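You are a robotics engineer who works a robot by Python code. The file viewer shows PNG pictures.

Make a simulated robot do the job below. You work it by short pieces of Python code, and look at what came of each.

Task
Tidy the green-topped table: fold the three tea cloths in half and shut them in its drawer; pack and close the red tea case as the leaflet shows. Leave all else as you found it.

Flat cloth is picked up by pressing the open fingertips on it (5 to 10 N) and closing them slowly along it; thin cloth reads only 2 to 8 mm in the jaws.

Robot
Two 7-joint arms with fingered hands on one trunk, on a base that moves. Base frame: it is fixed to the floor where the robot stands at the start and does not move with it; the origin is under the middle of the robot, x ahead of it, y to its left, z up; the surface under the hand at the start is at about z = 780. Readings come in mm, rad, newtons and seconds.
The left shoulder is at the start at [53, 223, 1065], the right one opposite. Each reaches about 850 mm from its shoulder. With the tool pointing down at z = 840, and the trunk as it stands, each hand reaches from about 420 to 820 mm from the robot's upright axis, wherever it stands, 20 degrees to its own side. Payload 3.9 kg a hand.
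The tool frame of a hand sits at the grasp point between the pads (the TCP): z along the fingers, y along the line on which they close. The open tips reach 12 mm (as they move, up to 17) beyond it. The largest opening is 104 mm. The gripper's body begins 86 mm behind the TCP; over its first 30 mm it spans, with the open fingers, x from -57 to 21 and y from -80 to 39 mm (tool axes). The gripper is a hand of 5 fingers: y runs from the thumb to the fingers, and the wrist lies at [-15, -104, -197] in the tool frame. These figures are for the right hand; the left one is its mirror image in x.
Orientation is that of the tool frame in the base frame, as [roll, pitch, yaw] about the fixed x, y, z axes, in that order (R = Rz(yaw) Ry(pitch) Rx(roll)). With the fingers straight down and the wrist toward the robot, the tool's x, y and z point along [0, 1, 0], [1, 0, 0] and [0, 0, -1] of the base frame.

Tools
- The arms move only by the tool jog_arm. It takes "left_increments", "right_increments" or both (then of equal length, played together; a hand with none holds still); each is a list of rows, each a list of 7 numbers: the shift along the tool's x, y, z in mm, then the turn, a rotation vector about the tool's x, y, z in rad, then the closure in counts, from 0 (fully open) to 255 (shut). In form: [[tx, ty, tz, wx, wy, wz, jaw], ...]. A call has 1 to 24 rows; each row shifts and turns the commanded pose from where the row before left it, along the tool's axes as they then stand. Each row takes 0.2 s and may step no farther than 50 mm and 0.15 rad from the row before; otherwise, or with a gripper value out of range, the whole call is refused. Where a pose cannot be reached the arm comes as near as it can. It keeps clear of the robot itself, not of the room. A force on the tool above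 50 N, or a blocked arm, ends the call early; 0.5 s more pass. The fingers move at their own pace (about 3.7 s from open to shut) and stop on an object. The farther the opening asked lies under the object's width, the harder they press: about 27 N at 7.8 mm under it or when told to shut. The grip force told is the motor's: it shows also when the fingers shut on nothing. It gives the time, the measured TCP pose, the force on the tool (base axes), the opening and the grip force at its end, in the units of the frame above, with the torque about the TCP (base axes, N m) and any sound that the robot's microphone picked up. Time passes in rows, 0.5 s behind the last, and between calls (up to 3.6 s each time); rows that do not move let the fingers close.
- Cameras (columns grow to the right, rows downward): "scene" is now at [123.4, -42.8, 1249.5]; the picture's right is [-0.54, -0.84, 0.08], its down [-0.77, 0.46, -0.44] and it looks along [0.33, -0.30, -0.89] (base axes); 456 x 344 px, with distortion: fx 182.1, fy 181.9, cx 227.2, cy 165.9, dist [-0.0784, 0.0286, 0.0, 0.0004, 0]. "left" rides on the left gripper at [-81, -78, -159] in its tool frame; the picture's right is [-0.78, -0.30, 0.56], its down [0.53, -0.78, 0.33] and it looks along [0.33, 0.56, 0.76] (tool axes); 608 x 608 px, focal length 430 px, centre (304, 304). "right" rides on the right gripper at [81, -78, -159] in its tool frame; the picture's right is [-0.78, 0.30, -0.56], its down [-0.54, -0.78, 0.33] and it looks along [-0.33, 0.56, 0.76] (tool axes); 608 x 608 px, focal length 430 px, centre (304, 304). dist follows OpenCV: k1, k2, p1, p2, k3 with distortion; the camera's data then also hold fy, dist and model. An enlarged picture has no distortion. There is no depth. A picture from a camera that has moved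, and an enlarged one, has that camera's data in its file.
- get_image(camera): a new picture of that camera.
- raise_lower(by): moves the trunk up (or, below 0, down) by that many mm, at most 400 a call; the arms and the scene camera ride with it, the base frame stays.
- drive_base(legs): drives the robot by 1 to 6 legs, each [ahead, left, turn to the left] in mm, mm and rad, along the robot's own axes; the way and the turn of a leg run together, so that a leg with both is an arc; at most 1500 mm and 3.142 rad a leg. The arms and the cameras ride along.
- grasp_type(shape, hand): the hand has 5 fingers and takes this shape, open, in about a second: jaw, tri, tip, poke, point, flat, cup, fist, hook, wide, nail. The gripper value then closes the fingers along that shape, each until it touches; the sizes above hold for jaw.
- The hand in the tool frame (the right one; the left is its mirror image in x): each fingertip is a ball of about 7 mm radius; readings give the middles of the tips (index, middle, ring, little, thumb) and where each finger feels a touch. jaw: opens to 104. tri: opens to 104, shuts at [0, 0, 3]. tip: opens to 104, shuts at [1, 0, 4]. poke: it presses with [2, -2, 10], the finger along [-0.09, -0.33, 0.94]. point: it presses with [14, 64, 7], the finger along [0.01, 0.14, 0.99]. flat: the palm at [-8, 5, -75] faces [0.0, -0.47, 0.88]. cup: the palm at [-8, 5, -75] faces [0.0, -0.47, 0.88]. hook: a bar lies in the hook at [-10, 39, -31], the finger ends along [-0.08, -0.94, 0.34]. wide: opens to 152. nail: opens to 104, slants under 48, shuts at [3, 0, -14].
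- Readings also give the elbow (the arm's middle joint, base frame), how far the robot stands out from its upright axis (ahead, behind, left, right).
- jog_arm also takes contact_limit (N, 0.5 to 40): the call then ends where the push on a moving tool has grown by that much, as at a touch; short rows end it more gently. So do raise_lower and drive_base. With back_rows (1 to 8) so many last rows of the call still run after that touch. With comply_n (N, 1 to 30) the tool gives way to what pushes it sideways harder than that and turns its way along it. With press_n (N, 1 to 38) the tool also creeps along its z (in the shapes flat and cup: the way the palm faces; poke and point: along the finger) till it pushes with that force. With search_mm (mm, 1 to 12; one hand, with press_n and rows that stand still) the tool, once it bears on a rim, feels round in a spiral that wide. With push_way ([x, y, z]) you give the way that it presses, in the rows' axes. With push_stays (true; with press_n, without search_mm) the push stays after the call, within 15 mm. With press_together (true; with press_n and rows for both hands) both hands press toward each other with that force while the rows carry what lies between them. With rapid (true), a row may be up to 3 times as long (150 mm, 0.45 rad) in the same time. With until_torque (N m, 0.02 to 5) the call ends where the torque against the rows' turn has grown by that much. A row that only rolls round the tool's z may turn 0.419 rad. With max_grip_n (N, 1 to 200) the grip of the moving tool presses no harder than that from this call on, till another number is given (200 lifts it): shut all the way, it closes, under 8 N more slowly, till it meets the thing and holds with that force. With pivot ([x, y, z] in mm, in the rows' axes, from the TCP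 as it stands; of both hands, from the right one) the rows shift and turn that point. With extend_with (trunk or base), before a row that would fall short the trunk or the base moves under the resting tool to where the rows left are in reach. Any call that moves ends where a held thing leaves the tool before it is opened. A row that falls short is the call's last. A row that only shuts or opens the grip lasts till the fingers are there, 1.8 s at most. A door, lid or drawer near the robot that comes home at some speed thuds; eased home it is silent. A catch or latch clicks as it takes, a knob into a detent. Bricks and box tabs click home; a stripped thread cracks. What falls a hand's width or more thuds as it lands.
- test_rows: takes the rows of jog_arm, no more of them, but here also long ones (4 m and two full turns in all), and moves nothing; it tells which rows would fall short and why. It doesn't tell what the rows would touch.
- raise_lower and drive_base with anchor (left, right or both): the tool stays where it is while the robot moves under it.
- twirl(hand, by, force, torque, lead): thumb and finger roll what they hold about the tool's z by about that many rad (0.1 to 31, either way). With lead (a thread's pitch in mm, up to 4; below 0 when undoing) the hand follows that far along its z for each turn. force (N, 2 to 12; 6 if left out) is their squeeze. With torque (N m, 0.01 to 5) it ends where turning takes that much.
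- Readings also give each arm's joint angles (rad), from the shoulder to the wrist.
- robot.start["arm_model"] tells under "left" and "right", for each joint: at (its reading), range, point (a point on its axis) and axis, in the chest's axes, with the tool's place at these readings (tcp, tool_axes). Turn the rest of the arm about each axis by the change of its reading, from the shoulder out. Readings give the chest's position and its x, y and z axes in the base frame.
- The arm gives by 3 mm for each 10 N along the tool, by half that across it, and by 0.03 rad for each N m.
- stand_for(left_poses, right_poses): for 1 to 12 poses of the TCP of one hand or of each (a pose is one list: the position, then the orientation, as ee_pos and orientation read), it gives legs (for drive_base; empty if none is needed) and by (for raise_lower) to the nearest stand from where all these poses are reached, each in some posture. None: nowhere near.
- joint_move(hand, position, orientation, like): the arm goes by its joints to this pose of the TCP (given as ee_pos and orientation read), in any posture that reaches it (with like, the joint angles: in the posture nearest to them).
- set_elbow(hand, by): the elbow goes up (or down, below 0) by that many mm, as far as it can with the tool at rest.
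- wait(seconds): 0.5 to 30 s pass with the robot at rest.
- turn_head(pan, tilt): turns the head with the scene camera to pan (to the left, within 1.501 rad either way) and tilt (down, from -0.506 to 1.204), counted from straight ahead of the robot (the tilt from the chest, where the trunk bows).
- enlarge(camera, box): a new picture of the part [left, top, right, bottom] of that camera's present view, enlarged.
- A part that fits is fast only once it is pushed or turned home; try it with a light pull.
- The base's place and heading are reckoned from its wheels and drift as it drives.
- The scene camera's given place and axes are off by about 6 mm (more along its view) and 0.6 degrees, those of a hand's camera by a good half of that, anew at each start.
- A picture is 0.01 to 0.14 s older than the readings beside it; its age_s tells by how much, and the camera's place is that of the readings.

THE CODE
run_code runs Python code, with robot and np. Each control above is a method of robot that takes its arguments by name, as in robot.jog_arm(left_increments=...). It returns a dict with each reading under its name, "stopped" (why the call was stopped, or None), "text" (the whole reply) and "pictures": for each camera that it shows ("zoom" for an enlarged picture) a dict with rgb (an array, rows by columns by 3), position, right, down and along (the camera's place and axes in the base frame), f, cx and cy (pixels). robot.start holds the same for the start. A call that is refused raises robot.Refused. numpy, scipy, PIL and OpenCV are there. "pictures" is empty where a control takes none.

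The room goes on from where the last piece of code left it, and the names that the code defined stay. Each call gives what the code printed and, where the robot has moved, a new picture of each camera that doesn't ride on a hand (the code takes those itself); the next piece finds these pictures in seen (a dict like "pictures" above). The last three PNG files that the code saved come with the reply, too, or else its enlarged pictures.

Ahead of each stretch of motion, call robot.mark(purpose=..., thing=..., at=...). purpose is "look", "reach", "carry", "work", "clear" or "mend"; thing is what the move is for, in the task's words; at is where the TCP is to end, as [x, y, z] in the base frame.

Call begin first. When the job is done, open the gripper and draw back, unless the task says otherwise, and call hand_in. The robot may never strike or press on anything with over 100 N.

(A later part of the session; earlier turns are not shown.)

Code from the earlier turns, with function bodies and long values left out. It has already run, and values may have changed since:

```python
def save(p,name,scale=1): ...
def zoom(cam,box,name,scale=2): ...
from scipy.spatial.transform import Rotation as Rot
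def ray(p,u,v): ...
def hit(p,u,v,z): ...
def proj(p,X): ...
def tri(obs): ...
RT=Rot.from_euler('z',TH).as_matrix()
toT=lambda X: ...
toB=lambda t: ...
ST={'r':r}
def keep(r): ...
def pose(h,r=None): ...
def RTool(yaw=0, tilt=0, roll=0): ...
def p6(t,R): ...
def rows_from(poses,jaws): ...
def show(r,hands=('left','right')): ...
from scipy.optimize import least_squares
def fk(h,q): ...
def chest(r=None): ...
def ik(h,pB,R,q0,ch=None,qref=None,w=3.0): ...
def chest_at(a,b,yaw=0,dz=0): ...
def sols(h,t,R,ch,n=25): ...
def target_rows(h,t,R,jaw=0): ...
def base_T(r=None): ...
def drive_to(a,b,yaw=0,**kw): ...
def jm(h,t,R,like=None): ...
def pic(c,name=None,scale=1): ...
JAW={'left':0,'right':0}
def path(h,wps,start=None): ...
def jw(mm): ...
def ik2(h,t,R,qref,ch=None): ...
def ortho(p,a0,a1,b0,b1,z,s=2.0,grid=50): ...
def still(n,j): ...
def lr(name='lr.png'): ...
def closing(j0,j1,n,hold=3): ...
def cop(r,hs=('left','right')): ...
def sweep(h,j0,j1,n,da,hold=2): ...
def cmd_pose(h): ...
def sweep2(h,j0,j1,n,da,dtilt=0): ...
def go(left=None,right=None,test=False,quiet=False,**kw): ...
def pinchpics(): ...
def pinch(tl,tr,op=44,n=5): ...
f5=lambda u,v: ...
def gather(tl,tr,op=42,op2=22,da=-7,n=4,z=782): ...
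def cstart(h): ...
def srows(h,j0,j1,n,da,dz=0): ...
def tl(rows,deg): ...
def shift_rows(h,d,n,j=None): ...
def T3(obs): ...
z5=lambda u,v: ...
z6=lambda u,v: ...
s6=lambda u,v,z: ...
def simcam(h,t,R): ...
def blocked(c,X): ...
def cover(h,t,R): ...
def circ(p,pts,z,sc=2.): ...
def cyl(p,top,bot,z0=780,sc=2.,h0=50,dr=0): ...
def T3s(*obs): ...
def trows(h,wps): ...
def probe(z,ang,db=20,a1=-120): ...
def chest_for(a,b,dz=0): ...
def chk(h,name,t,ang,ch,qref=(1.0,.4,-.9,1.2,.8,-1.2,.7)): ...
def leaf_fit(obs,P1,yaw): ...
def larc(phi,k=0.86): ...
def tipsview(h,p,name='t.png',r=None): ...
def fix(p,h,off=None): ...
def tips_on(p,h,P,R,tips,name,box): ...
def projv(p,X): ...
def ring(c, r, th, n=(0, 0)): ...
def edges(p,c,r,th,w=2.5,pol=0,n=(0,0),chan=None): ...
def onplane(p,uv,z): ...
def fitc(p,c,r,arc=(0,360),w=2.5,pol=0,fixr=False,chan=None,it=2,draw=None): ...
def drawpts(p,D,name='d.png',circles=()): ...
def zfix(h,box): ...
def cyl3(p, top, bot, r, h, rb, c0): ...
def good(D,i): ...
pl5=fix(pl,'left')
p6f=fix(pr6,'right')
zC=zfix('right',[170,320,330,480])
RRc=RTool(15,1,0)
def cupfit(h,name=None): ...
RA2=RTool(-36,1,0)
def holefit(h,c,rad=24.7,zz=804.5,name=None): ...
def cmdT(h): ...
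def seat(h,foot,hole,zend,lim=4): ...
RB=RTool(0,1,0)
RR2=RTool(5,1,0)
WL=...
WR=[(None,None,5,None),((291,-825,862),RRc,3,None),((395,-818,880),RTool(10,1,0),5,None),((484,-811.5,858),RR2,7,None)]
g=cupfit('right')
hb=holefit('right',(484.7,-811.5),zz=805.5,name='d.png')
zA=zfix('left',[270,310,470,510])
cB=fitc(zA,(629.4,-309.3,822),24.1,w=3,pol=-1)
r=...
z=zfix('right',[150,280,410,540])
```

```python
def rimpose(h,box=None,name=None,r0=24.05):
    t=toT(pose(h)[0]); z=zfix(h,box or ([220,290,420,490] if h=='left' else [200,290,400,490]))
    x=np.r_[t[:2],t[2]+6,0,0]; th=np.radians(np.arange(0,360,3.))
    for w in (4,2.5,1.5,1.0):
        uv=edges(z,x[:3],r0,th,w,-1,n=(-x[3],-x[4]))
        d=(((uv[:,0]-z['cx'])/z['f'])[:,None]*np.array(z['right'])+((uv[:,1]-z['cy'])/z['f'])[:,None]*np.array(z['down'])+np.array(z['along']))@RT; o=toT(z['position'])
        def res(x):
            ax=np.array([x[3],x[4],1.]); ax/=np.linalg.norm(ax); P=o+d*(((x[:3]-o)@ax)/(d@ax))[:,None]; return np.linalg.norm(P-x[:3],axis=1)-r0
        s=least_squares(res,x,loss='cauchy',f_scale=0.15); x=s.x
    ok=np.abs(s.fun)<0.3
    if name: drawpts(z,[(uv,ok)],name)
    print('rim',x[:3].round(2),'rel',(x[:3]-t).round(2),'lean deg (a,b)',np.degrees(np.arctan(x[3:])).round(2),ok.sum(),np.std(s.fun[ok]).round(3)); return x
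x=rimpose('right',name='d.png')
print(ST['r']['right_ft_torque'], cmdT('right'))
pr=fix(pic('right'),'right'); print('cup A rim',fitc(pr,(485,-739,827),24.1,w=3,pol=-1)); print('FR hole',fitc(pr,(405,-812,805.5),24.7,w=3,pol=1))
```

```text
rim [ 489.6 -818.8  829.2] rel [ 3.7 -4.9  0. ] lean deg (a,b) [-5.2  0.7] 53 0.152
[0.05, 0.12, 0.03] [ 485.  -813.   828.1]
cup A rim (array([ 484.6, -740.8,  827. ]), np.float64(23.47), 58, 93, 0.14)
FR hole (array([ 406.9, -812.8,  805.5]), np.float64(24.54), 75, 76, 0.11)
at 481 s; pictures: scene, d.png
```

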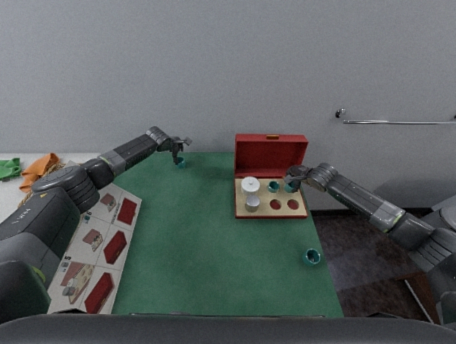

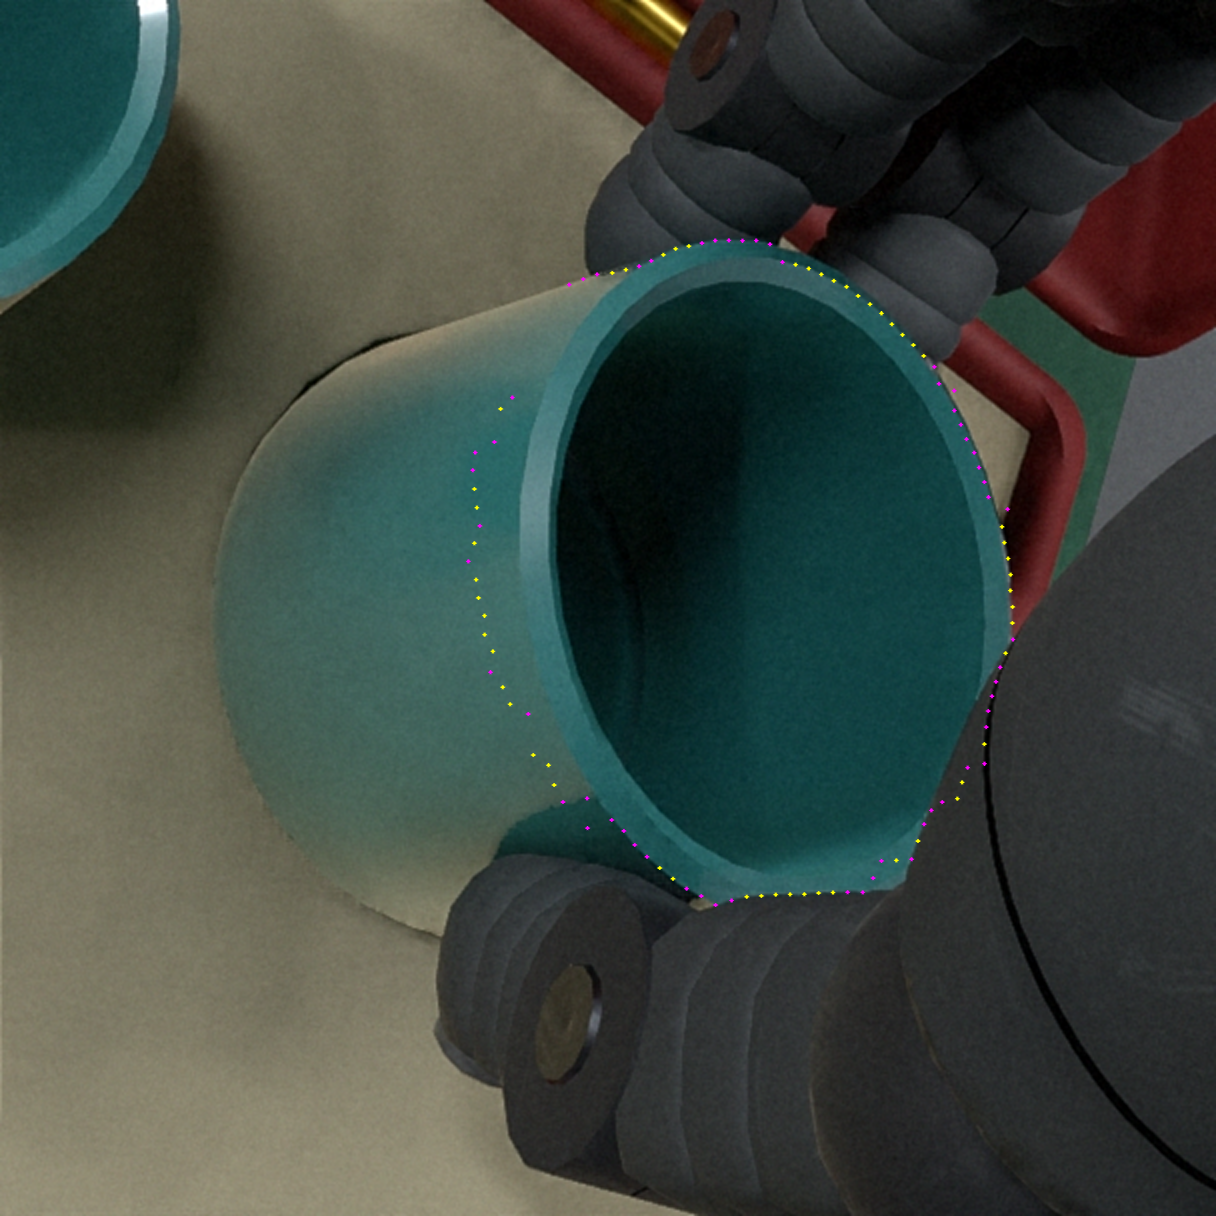

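```python
print('inner r',fitc(zC,(286.8,-825.3,822),21.2,w=1.2,pol=1), fitc(zA,(629.3,-308.8,822),21.2,w=1.2,pol=1))
def rimpose(h,name=None,r0=21.1,x0=None,z=None):
    t=toT(pose(h)[0]); z=z or zfix(h,([220,290,420,490] if h=='left' else [200,290,400,490]))
    x=np.r_[t[:2],t[2]+6,0,0] if x0 is None else np.array(x0,float); th=np.radians(np.arange(0,360,3.))
    for w in (6,4,2.5,1.5,1.0):
        uv=edges(z,x[:3],r0,th,w,1,n=(-x[3],-x[4]))
        d=(((uv[:,0]-z['cx'])/z['f'])[:,None]*np.array(z['right'])+((uv[:,1]-z['cy'])/z['f'])[:,None]*np.array(z['down'])+np.array(z['along']))@RT; o=toT(z['position'])
        def res(x):
            ax=np.array([x[3],x[4],1.]); ax/=np.linalg.norm(ax); P=o+d*(((x[:3]-o)@ax)/(d@ax))[:,None]; return np.r_[np.linalg.norm(P-x[:3],axis=1)-r0,0.15*(x[2]-t[2]-6)]
        s=least_squares(res,x,loss='cauchy',f_scale=0.2); x=s.x
    ok=np.abs(s.fun[:-1])<0.3
    if name: drawpts(z,[(uv,ok)],name)
    print('rim',x[:3].round(2),'rel',(x[:3]-t).round(2),'lean deg (a,b)',np.degrees(np.arctan(x[3:])).round(2),ok.sum(),np.std(s.fun[:-1][ok]).round(3)); return x
x=rimpose('right',name='d.png',x0=(486,-815,835,0,-0.1))
```

```text
inner r (array([ 286.8, -825.3,  822. ]), np.float64(20.93), 111, 120, 0.04) (array([ 629.3, -308.8,  822. ]), np.float64(20.94), 116, 120, 0.04)
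rim [ 486.3 -817.3  835.6] rel [ 0.4 -3.3  6.4] lean deg (a,b) [-0.7 -5.7] 86 0.127
at 481 s; pictures: d.png
```

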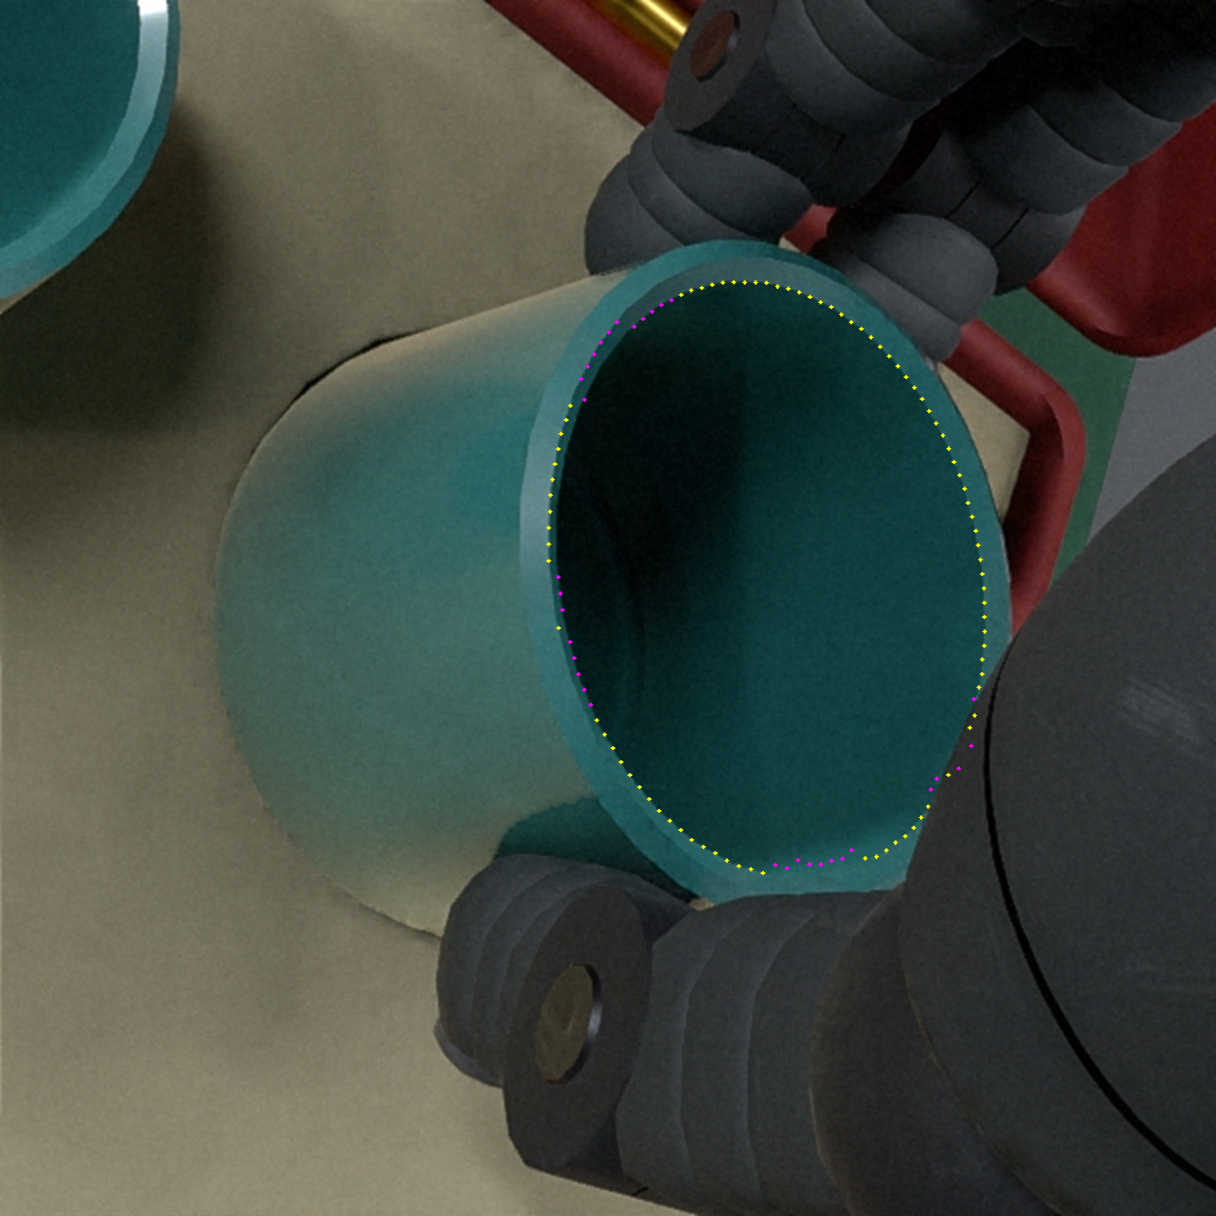

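```python
robot.mark(purpose='mend',thing='cup caught in the back-right hole',at=toB([485.3,-811.3,821]).tolist())
RR3=Rot.from_rotvec(RT[:,0]*np.radians(-6)).as_matrix()@RR2
r=go(right=[((485.5,-813.5,833),RR2,1,None),((485.3,-811.3,839),RR3,2,None)])
x=rimpose('right',name='d.png',r0=20.95)
z=zfix('right',[150,280,410,540]); drawpts(z,[],'e.png')
```

```text
stopped: None t 482.3 base [ -38.7 -540.6] -0.001 chest [ -62.  -538.1 1255.7]
  right T [ 485.1 -810.   839.2] z [0.01, -0.1, -1.0] y [1.0, 0.09, -0.0] F [ 0.1 -0.4  0.2] w 40.8 g 7.5 elb [ 133.8 -988.  1082. ] q [0.7, 0.817, -1.018, 1.628, 0.513, -0.997, 0.721]
  > right_touch: [[6.7, 20.8, 4.0], [-6.8, 20.9, 3.5], -, -, [0.7, -24.1, 4.0]]
  > right joints allow a turn about the tool's z of: [2.618, -2.094]
rim [ 484.9 -810.8  846.4] rel [-0.2 -0.8  7.2] lean deg (a,b) [-0.3 -0.4] 102 0.048
at 482 s; pictures: scene, d.png, e.png
```

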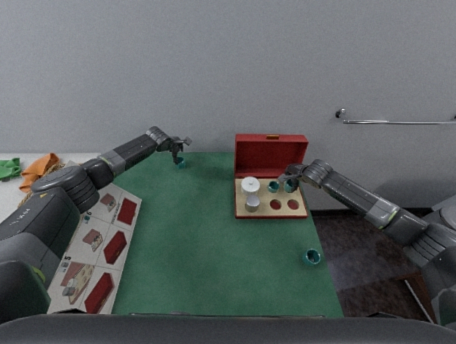

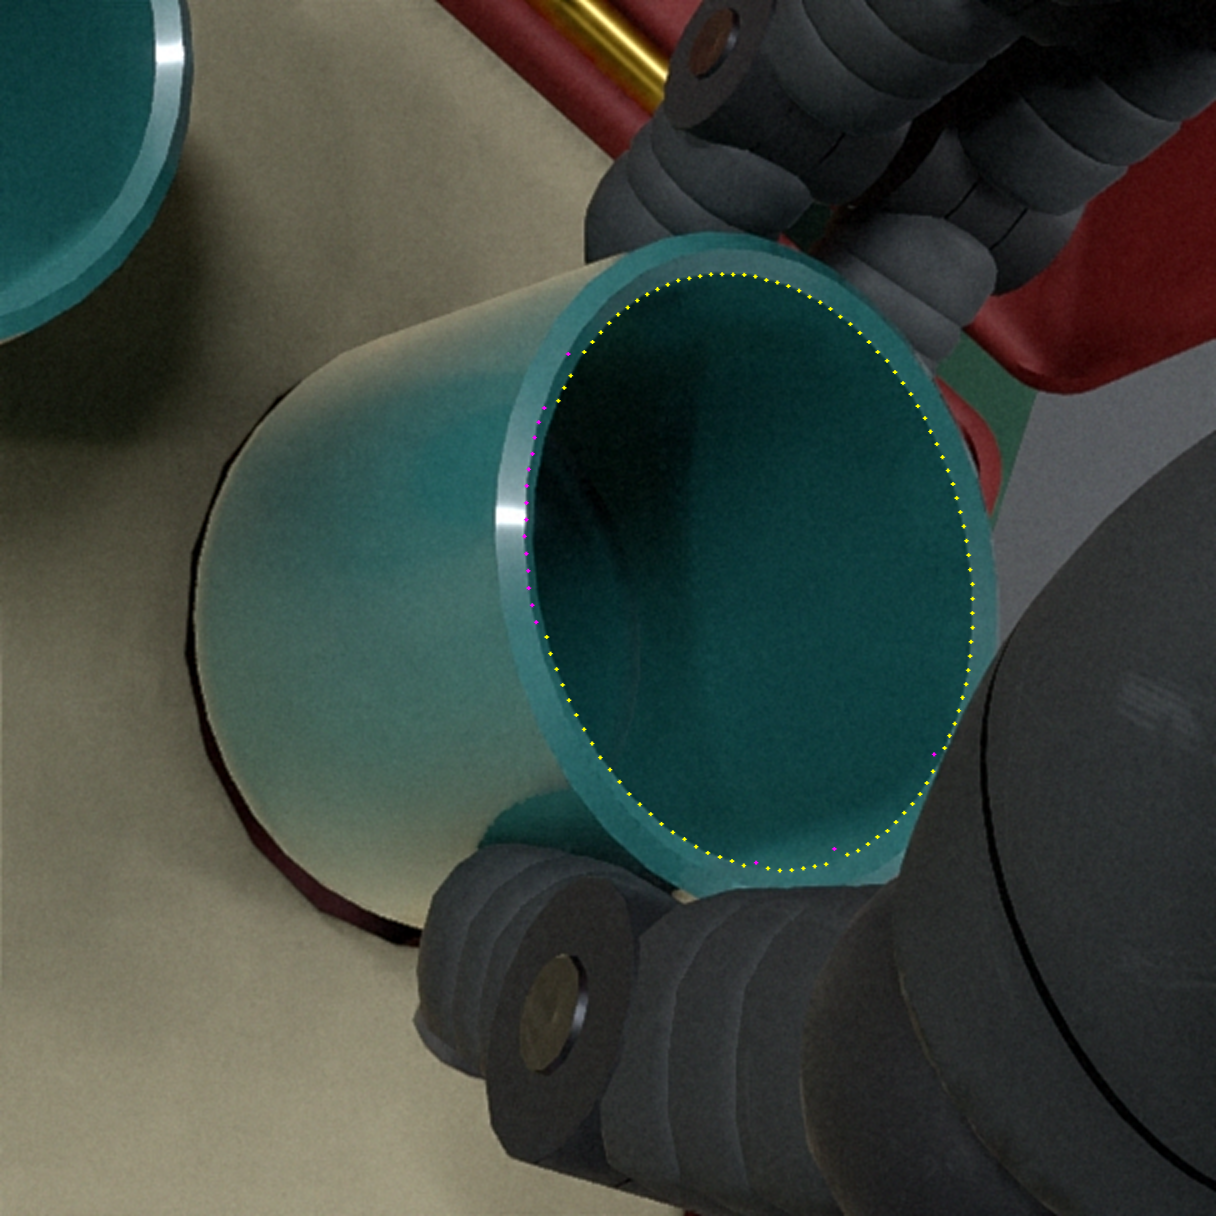

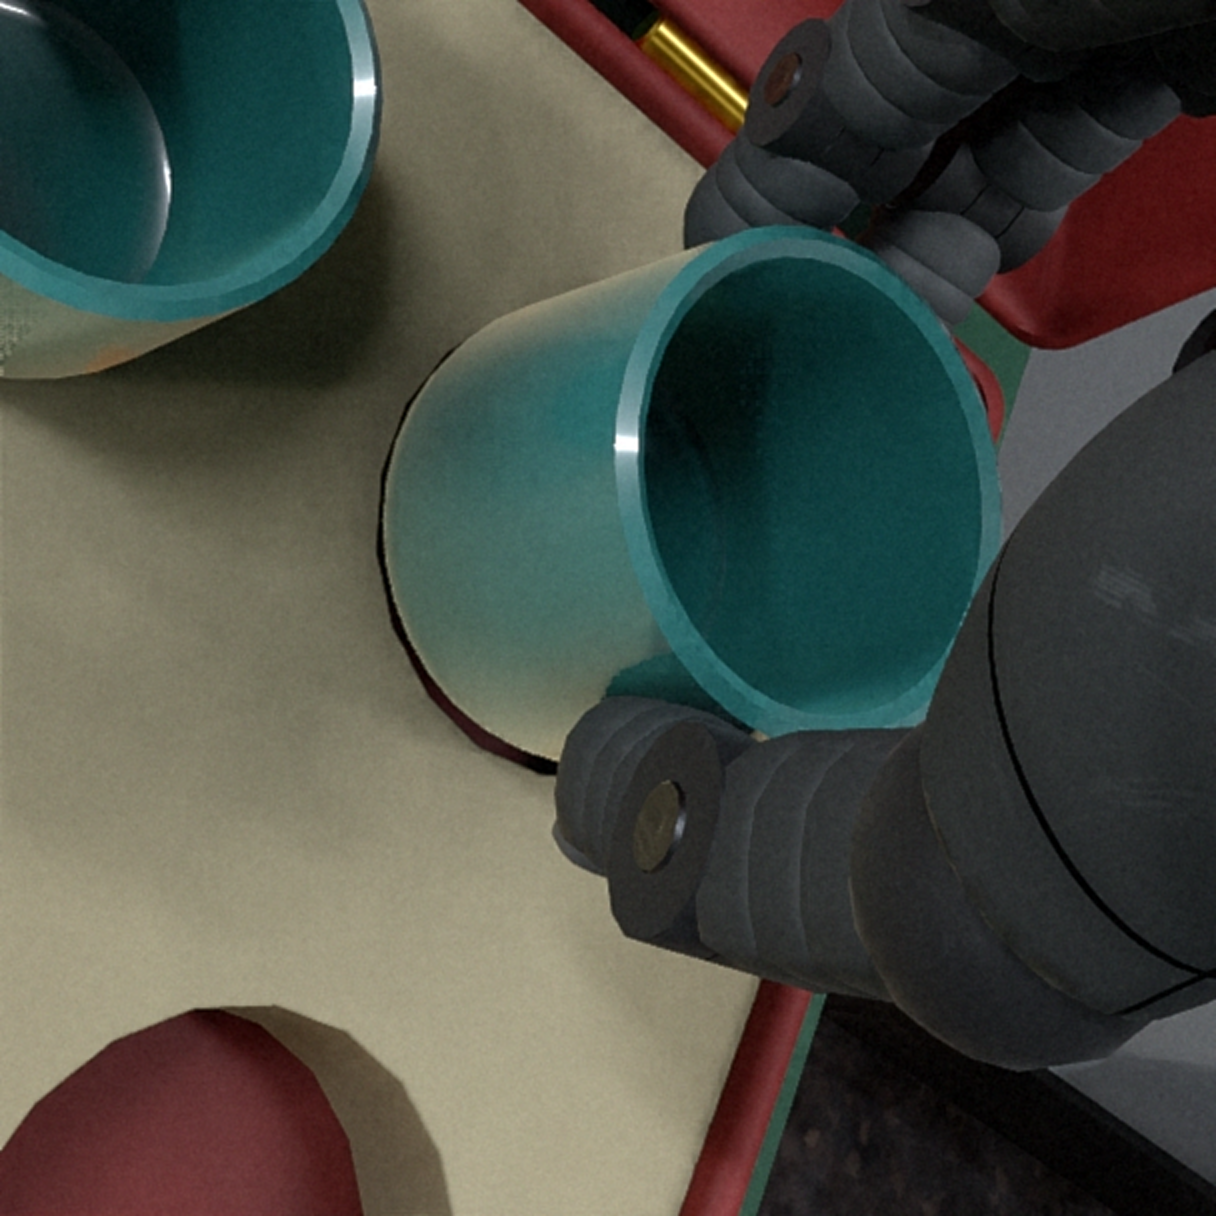

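```python
pr=fix(pic('right'),'right')
for zz in (802.5,804,805.5):
    print(zz,'BR',fitc(z,(485.5,-812.7,zz),24.7,arc=(100,195),w=1.0,pol=1,fixr=True)[0],'| FR now',fitc(pr,(406.5,-812.8,zz),24.7,w=3,pol=1)[:2],'FR far',fitc(p6f,(405,-812.8,zz),24.7,w=4,pol=1)[:2],'| BR far',fitc(p6f,(484,-812.8,zz),24.7,w=4,pol=1)[:2],'BR left cam',fitc(pl5,(485,-812,zz),24.7,w=4,pol=1)[:2])
print(cmdT('right'),toT(pose('right')[0]))
```

```text
802.5 BR [ 486.5 -813.3  802.5] | FR now (array([ 407.2, -814.1,  802.5]), np.float64(24.93)) FR far (array([ 405.6, -813.4,  802.5]), np.float64(24.29)) | BR far (array([ 484.5, -813.5,  802.5]), np.float64(24.55)) BR left cam (array([ 485.2, -812.3,  802.5]), np.float64(24.74))
804 BR [ 485.9 -812.6  804. ] | FR now (array([ 407.1, -813.3,  804. ]), np.float64(24.73)) FR far (array([ 404.1, -813. ,  804. ]), np.float64(24.14)) | BR far (array([ 482.5, -813.1,  804. ]), np.float64(24.4)) BR left cam (array([ 484.6, -811.5,  804. ]), np.float64(24.59))
805.5 BR [ 485.4 -812.   805.5] | FR now (array([ 407. , -812.5,  805.5]), np.float64(24.54)) FR far (array([ 402.6, -812.7,  805.5]), np.float64(23.96)) | BR far (array([ 480.4, -812.8,  805.5]), np.float64(24.24)) BR left cam (array([ 483.9, -810.8,  805.5]), np.float64(24.44))
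[ 485.5 -811.4  839. ] [ 485.1 -810.   839.2]
at 482 s; pictures: scene
```

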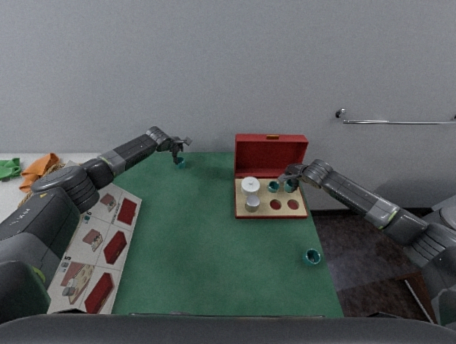

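```python
r=keep(robot.jog_arm(right_increments=shift_rows('right',[1.2,-2.2,-2.5],1,JAW['right'])+shift_rows('right',[0,0,-19],8,JAW['right']),contact_limit=4)); show(r,['right'])
x=rimpose('right',name='d.png',r0=20.95)
```

```text
stopped: None t 484.3 base [ -38.7 -540.6] -0.001 chest [ -62.1 -538.  1255.7]
  right T [ 487.1 -813.   819.2] z [0.01, -0.1, -1.0] y [1.0, 0.09, -0.0] F [ 0.3 -1.2  2.6] w 40.8 g 8.8 elb [ 132.8 -983.1 1074. ] q [0.679, 0.796, -1.023, 1.573, 0.492, -0.948, 0.714]
  > right_touch: [[7.5, 21.9, 4.0], [-6.4, 22.7, 3.4], -, -, [-0.3, -23.8, 2.7]]
  > right joints allow a turn about the tool's z of: [2.443, -1.92]
rim [ 487.1 -813.7  826.9] rel [ 0.  -0.7  7.7] lean deg (a,b) [0.1 0.5] 97 0.063
at 484 s; pictures: scene, d.png
```

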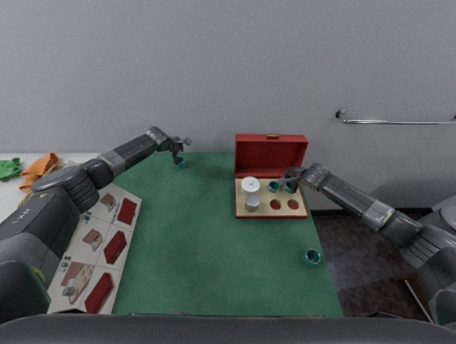

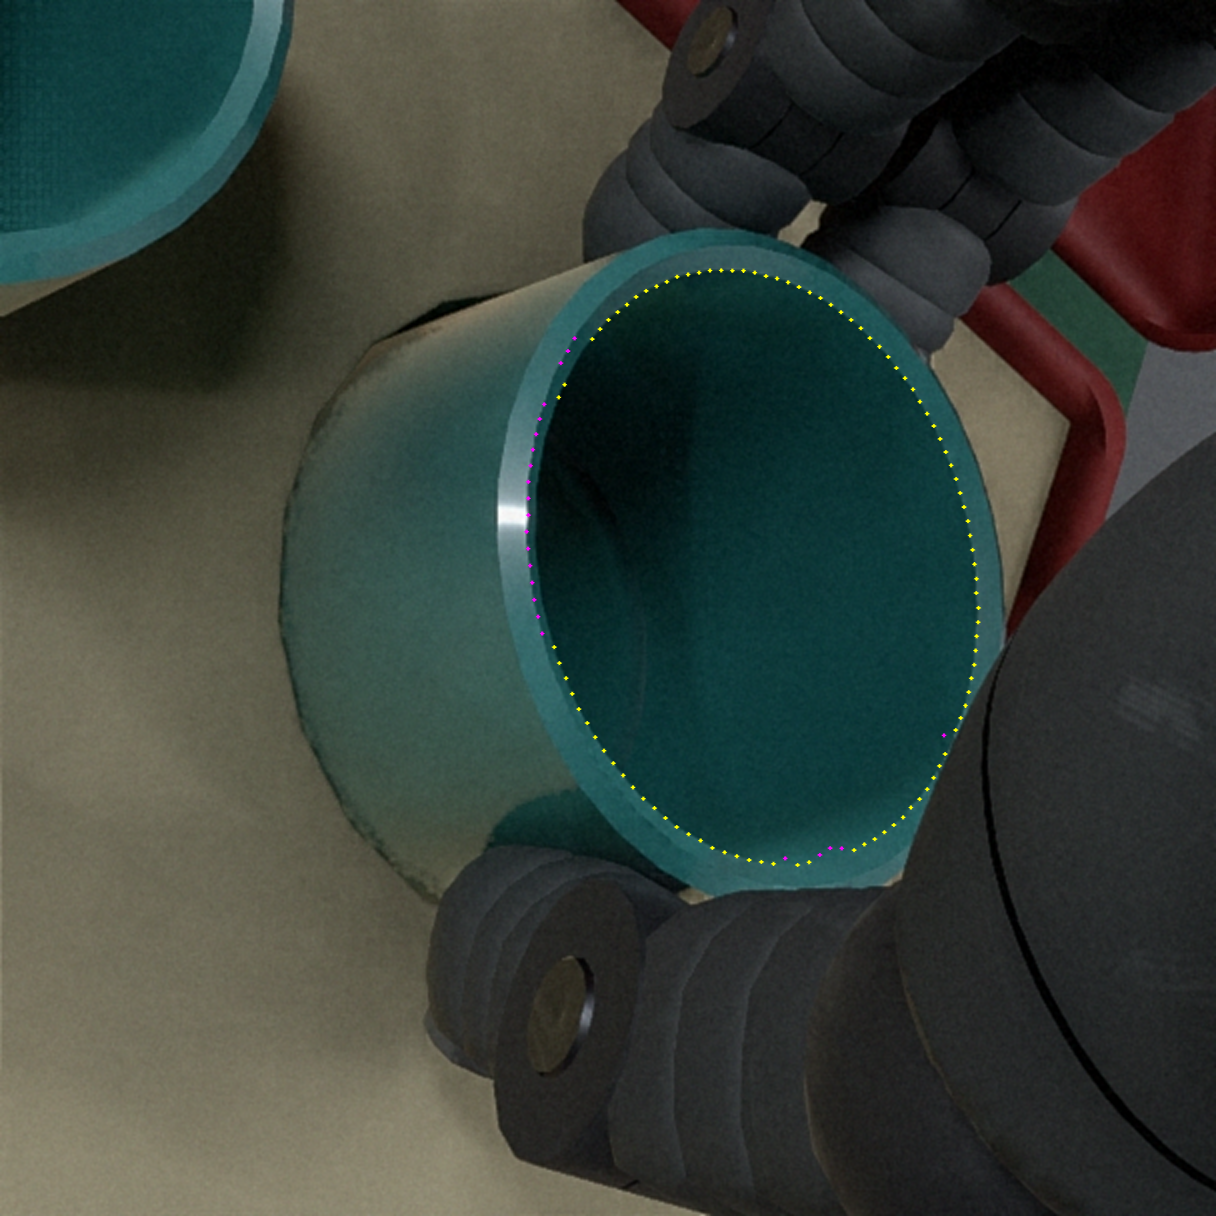

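```python
robot.mark(purpose='clear',thing='cup in the back-right hole',at=toB([486,-813,865]).tolist())
r=keep(robot.jog_arm(right_increments=still(1,jw(60)))); JAW['right']=jw(60)
robot.mark(purpose='reach',thing='the two cups for the front holes',at=toB([200.5,-830.2,816]).tolist())
RD_=RTool(20,1,0)
r=go(right=[((485,-813,862),RR3,3,None),((420,-817,882),RTool(8,1,-3),3,jw(68)),((260,-828,880),RTool(18,1,0),5,None),((200.5,-830,856),RD_,4,None)])
zD=zfix('right',[160,310,340,490]); cD=fitc(zD,(200.5,-830.2,822),20.95,w=3,pol=1); print(cD)
zA=zfix('left',[270,310,470,510]); cB=fitc(zA,(629.4,-309,822),20.95,w=3,pol=1); print(cB)
assert cD[2]>90 and cB[2]>90
(da,db),(ba,bb)=cD[0][:2],cB[0][:2]
r=go(left=[((ba,bb,836),RB,2,None),((ba,bb,816),RB,2,jw(64))],right=[((da,db,837),RD_,2,None),((da,db,816),RD_,2,jw(64))])
r=keep(robot.jog_arm(left_increments=still(1,jw(36)),right_increments=still(1,jw(36)),max_grip_n=12)); JAW['left']=JAW['right']=jw(36); show(r)
xB=rimpose('left','d.png',20.95); xD=rimpose('right','e.png',20.95)
```

```text
stopped: None t 489.4 base [ -38.7 -540.6] -0.001 chest [ -63.7 -538.7 1255.9]
  right T [ 200.2 -830.3  856.4] z [0.02, 0.01, -1.0] y [0.94, 0.34, 0.02] F [ 0.  -0.7  0.6] w 66.8 g 0.0 elb [  -15.1 -1088.   1238. ] q [0.087, 1.567, -1.093, 2.393, -0.122, -0.616, 1.374]
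  > right joints allow a turn about the tool's z of: [1.396, -0.349]
(array([ 200.9, -830. ,  822. ]), np.float64(20.93), 119, 120, 0.04)
(array([ 629.5, -309. ,  822. ]), np.float64(20.93), 116, 120, 0.04)
stopped: None t 490.9 base [ -38.7 -540.6] -0.001 chest [ -63.6 -538.6 1255.9]
  left T [ 629.2 -308.8  815.8] z [0.02, -0.01, -1.0] y [1.0, -0.0, 0.02] F [-0.5  0.4  0.3] w 64.5 g 0.1 elb [ 248.2 -202.9 1111. ] q [1.066, 0.412, -1.342, 0.789, 0.852, -0.661, 0.607]
  right T [ 201.1 -829.   816. ] z [0.02, 0.01, -1.0] y [0.94, 0.35, 0.02] F [ 0.2 -0.3  0.9] w 64.2 g 0.0 elb [  -14.9 -1083.9  1202. ] q [0.058, 1.457, -1.114, 2.278, -0.192, -0.592, 1.37]
  > left joints allow a turn about the tool's z of: [0.175, -0.873]
  > right joints allow a turn about the tool's z of: [1.571, -0.349]
stopped: None t 492.3 base [ -38.7 -540.6] -0.001 chest [ -63.6 -538.7 1255.9]
  left T [ 629.4 -308.9  816. ] z [0.02, -0.01, -1.0] y [1.0, -0.0, 0.02] F [-0.5  0.4  0.3] w 39.3 g 12.1 elb [ 248.2 -202.9 1111. ] q [1.066, 0.412, -1.342, 0.789, 0.852, -0.661, 0.607]
  right T [ 200.7 -829.8  815.8] z [0.02, 0.01, -1.0] y [0.94, 0.35, 0.02] F [ 0.1 -0.4  0.5] w 40.6 g 12.2 elb [  -14.7 -1084.8  1203. ] q [0.056, 1.459, -1.114, 2.276, -0.195, -0.59, 1.374]
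  > left_mean force: [-0.33, 0.47, 0.37]
  > left_touch: [[-6.8, 22.4, 4.5], [7.4, 22.4, 4.2], -, -, [-0.1, -23.4, 2.6]]
  > right_mean force: [0.09, -0.39, 0.56]
  > right_touch: [[7.5, 22.9, 3.9], [-6.8, 22.6, 3.1], -, -, [1.5, -22.5, 3.5]]
  > left joints allow a turn about the tool's z of: [0.175, -0.873]
  > right joints allow a turn about the tool's z of: [1.571, -0.349]
rim [ 629.1 -308.6  822.4] rel [-0.3  0.3  6.4] lean deg (a,b) [ 0.5 -0.6] 104 0.04
rim [ 199.  -826.4  827.6] rel [-1.7  3.4 11.8] lean deg (a,b) [ 2.9 -0.1] 83 0.112
at 492 s; pictures: scene, d.png, e.png
```

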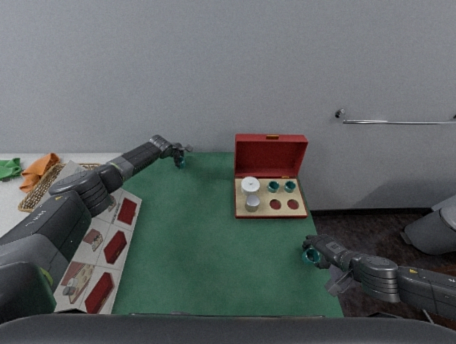

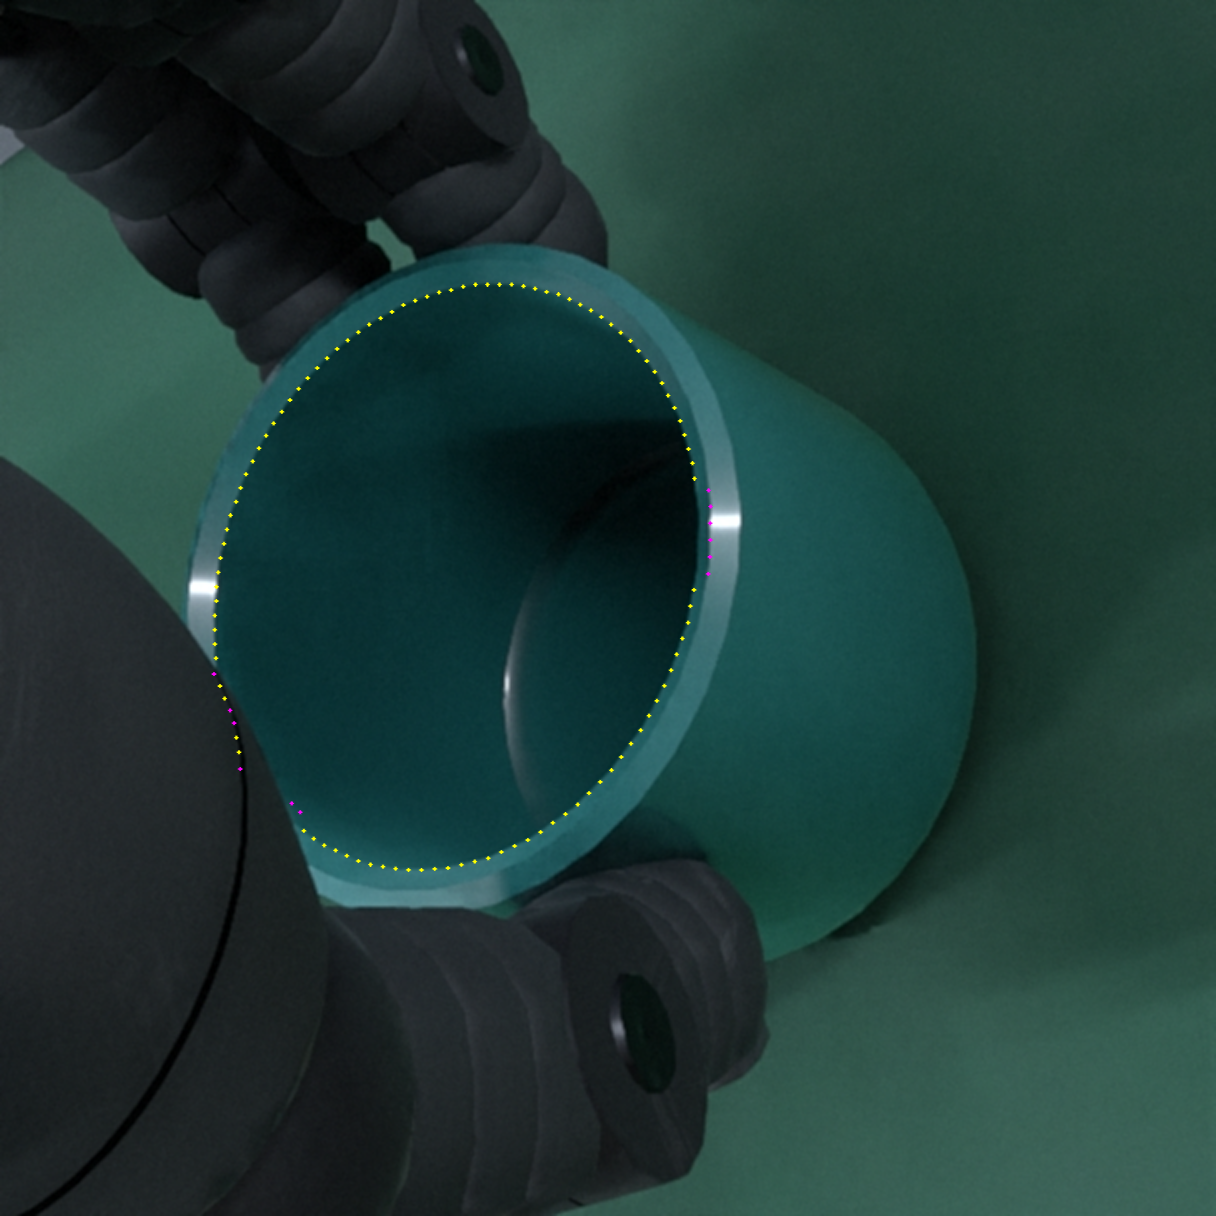

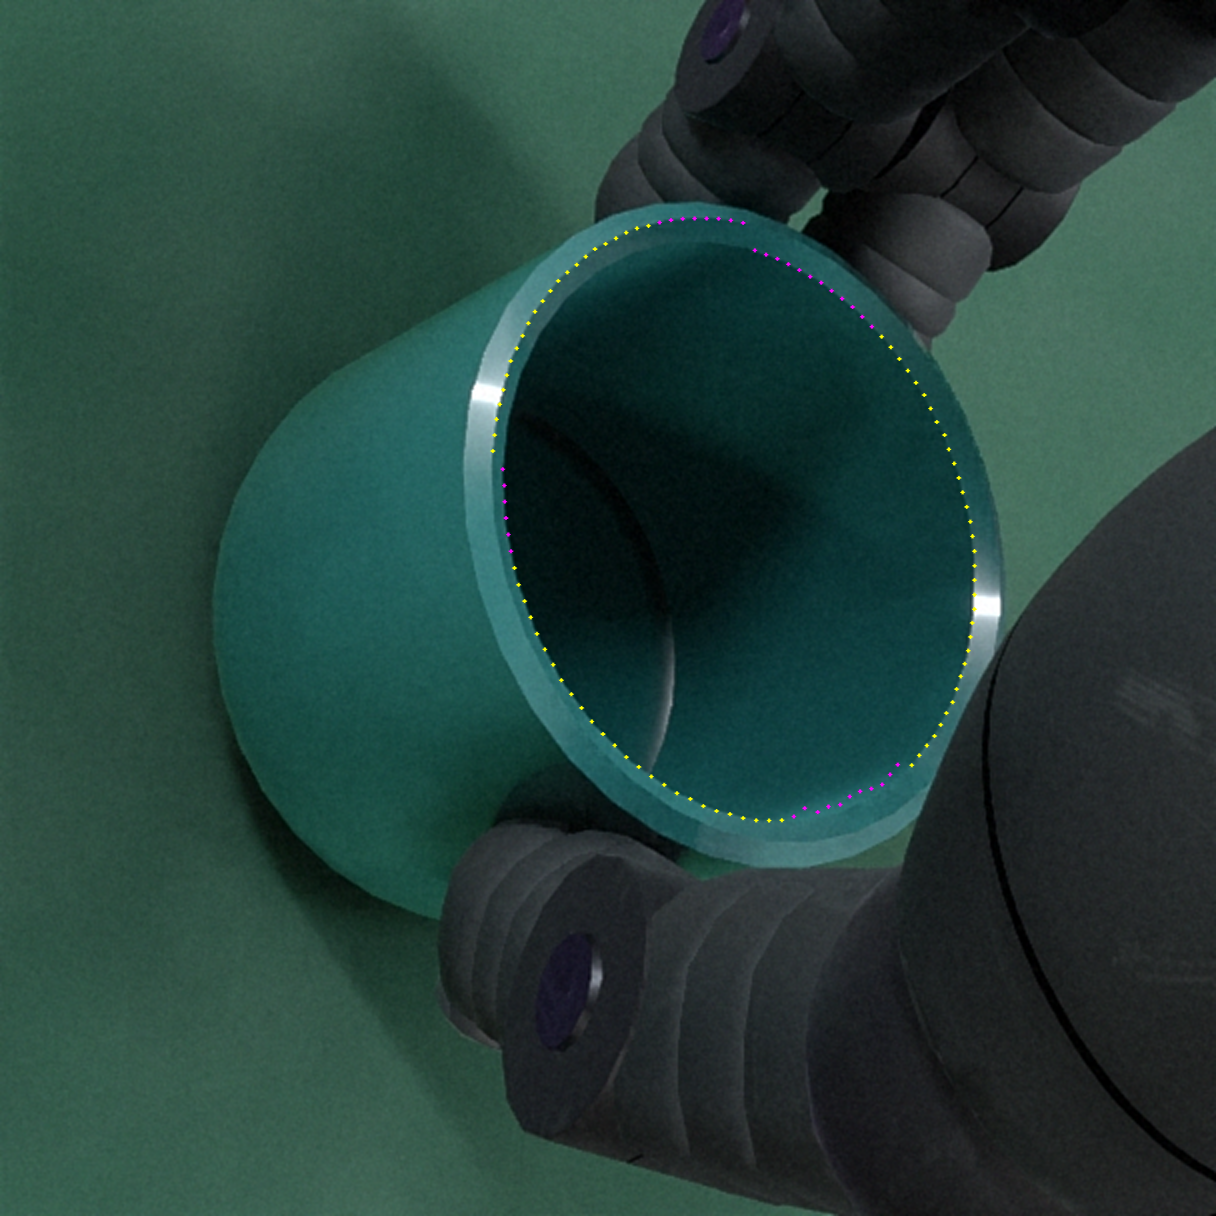

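```python
def logpic(z):
    q=dict(z); q['rgb']=60*np.log(z['rgb'].astype(float)+12); return q
def rim2(h,name=None):
    z=logpic(zfix(h,([220,290,420,490] if h=='left' else [200,290,400,490]))); t=toT(pose(h)[0])
    x=np.r_[t[:2],t[2]+6.3,0,0]; th=np.radians(np.arange(0,360,3.)); r0=20.95
    for w in (3.5,2,1.2,0.7):
        uv=edges(z,x[:3],r0,th,w,1,n=(-x[3],-x[4]),chan=(0,.5,.5))
        d=(((uv[:,0]-z['cx'])/z['f'])[:,None]*np.array(z['right'])+((uv[:,1]-z['cy'])/z['f'])[:,None]*np.array(z['down'])+np.array(z['along']))@RT; o=toT(z['position'])
        def res(x):
            ax=np.array([x[3],x[4],1.]); ax/=np.linalg.norm(ax); P=o+d*(((x[:3]-o)@ax)/(d@ax))[:,None]; return np.r_[np.linalg.norm(P-x[:3],axis=1)-r0,np.full(30,0.08*(x[2]-t[2]-6.3))]
        s=least_squares(res,x,loss='cauchy',f_scale=0.2); x=s.x
    ok=np.abs(s.fun[:-30])<0.3
    print(h,'rim',x[:3].round(2),'rel',(x[:3]-t).round(2),'lean',np.degrees(np.arctan(x[3:])).round(2),ok.sum(),np.std(s.fun[:-30][ok]).round(3)); return x
xB=rim2('left'); xD=rim2('right')
robot.mark(purpose='carry',thing='cup, into the front-left small hole',at=toB([406,-740,821]).tolist())
W=[((615,-312,868),RB,3,None),((555,-400,905),RTool(-9,1,0),4,None),((435,-620,915),RTool(-27,1,0),7,None),((409,-726,897),RTool(-35,1,0),4,None),((406,-740,856),RA2,4,None)]
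r=go(left=W)
xB2=rim2('left'); g=cupfit('left'); hb=holefit('left',(406,-740),rad=24.95,zz=802,name='d.png'); print('foot',g[1][0])
```

```text
left rim [ 629.2 -308.5  822.3] rel [-0.3  0.3  6.3] lean [ 0.5 -0.5] 111 0.052
right rim [ 202.8 -828.9  822.2] rel [2.1 0.9 6.4] lean [0.5 0.2] 112 0.062
stopped: None t 497.1 base [ -38.7 -540.6] -0.001 chest [ -64.1 -540.7 1255.5]
  left T [ 407.  -740.8  854.3] z [0.02, -0.01, -1.0] y [0.81, -0.58, 0.02] F [-0.5  0.2 -0.2] w 39.0 g 11.0 elb [ 252.4 -372.5 1089. ] q [1.028, -0.113, -1.546, 1.241, 0.513, -1.025, 0.922]
  > left_touch: [[-6.7, 21.2, 4.1], [7.7, 22.5, 4.6], -, -, [1.8, -23.7, 3.3]]
  > right_touch: [[8.1, 25.0, 3.9], [-7.6, 23.1, 2.5], -, -, [0.2, -22.0, 2.6]]
  > left joints allow a turn about the tool's z of: [1.396, -0.698]
left rim [ 406.5 -739.7  860.7] rel [-0.5  1.1  6.4] lean [ 0.2 -0.7] 109 0.06
left rim-TCP [-0.7  0.6  6. ] (np.float64(23.69), 72, 100, 0.19) foot-TCP [ -0.3   1.4 -33. ] (45, 47, 0.09)
hole (array([ 405.8, -739.2,  802. ]), np.float64(24.93), 54, 54, 0.11) [ 405.8 -739.2  802. ]
foot [ 406.6 -739.3  821.3]
at 497 s; pictures: scene, d.png
```

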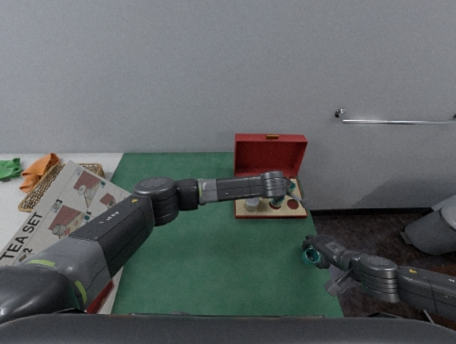

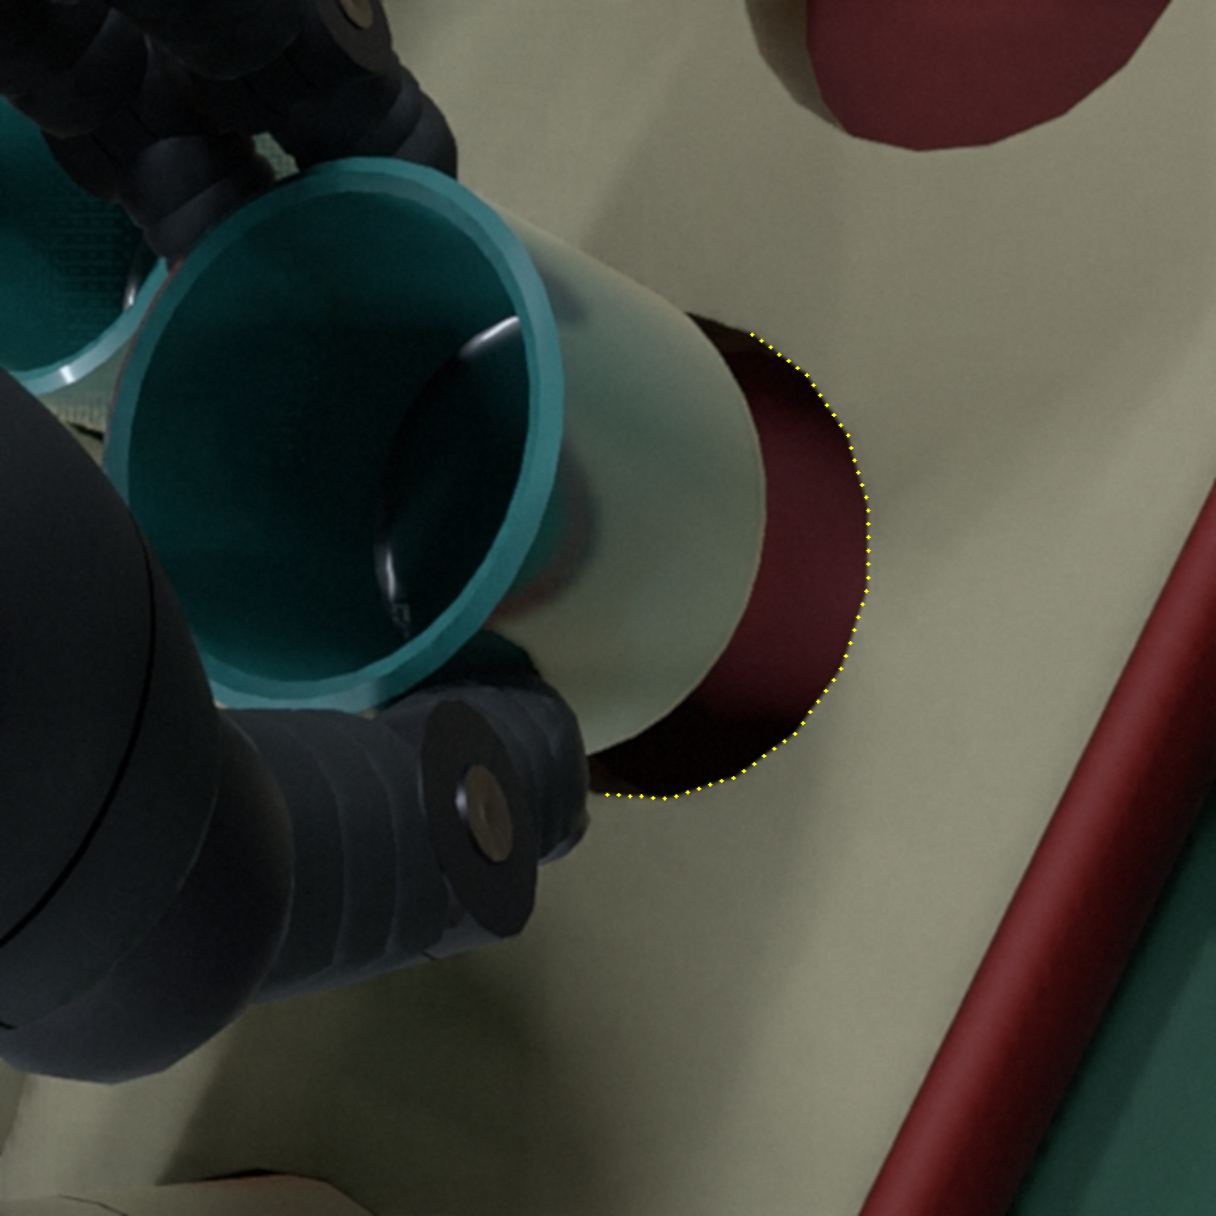

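```python
r=seat('left',(406.5,-739.4),(405.8,-739.2),818,5)
x=rim2('left'); z=zfix('left',[200,280,460,540]); drawpts(z,[])
```

```text
cmd [ 407.7 -740.4  854.1] meas [ 407.  -740.8  854.3] shift [-1.1  0. ]
stopped: None t 499.3 base [ -38.7 -540.6] -0.001 chest [ -64.3 -540.6 1256.2]
  left T [ 406.1 -741.   820.2] z [0.02, -0.01, -1.0] y [0.81, -0.59, 0.02] F [-0.7  0.8  3.2] w 39.3 g 11.1 elb [ 243.4 -378.5 1078. ] q [0.986, -0.133, -1.588, 1.155, 0.476, -0.941, 0.935]
  > left_touch: [[-6.8, 20.5, 3.6], [6.9, 21.8, 3.2], -, -, [0.8, -24.0, 3.3]]
  > right_touch: [[8.1, 24.4, 4.0], [-6.6, 23.4, 2.4], -, -, [0.4, -22.7, 2.9]]
  > left joints allow a turn about the tool's z of: [1.222, -0.524]
[-0.01, -0.01, 0.01]
left rim [ 405.9 -739.8  826.7] rel [-0.2  1.2  6.5] lean [ 0.1 -0. ] 105 0.061
at 499 s; pictures: scene, d.png
```

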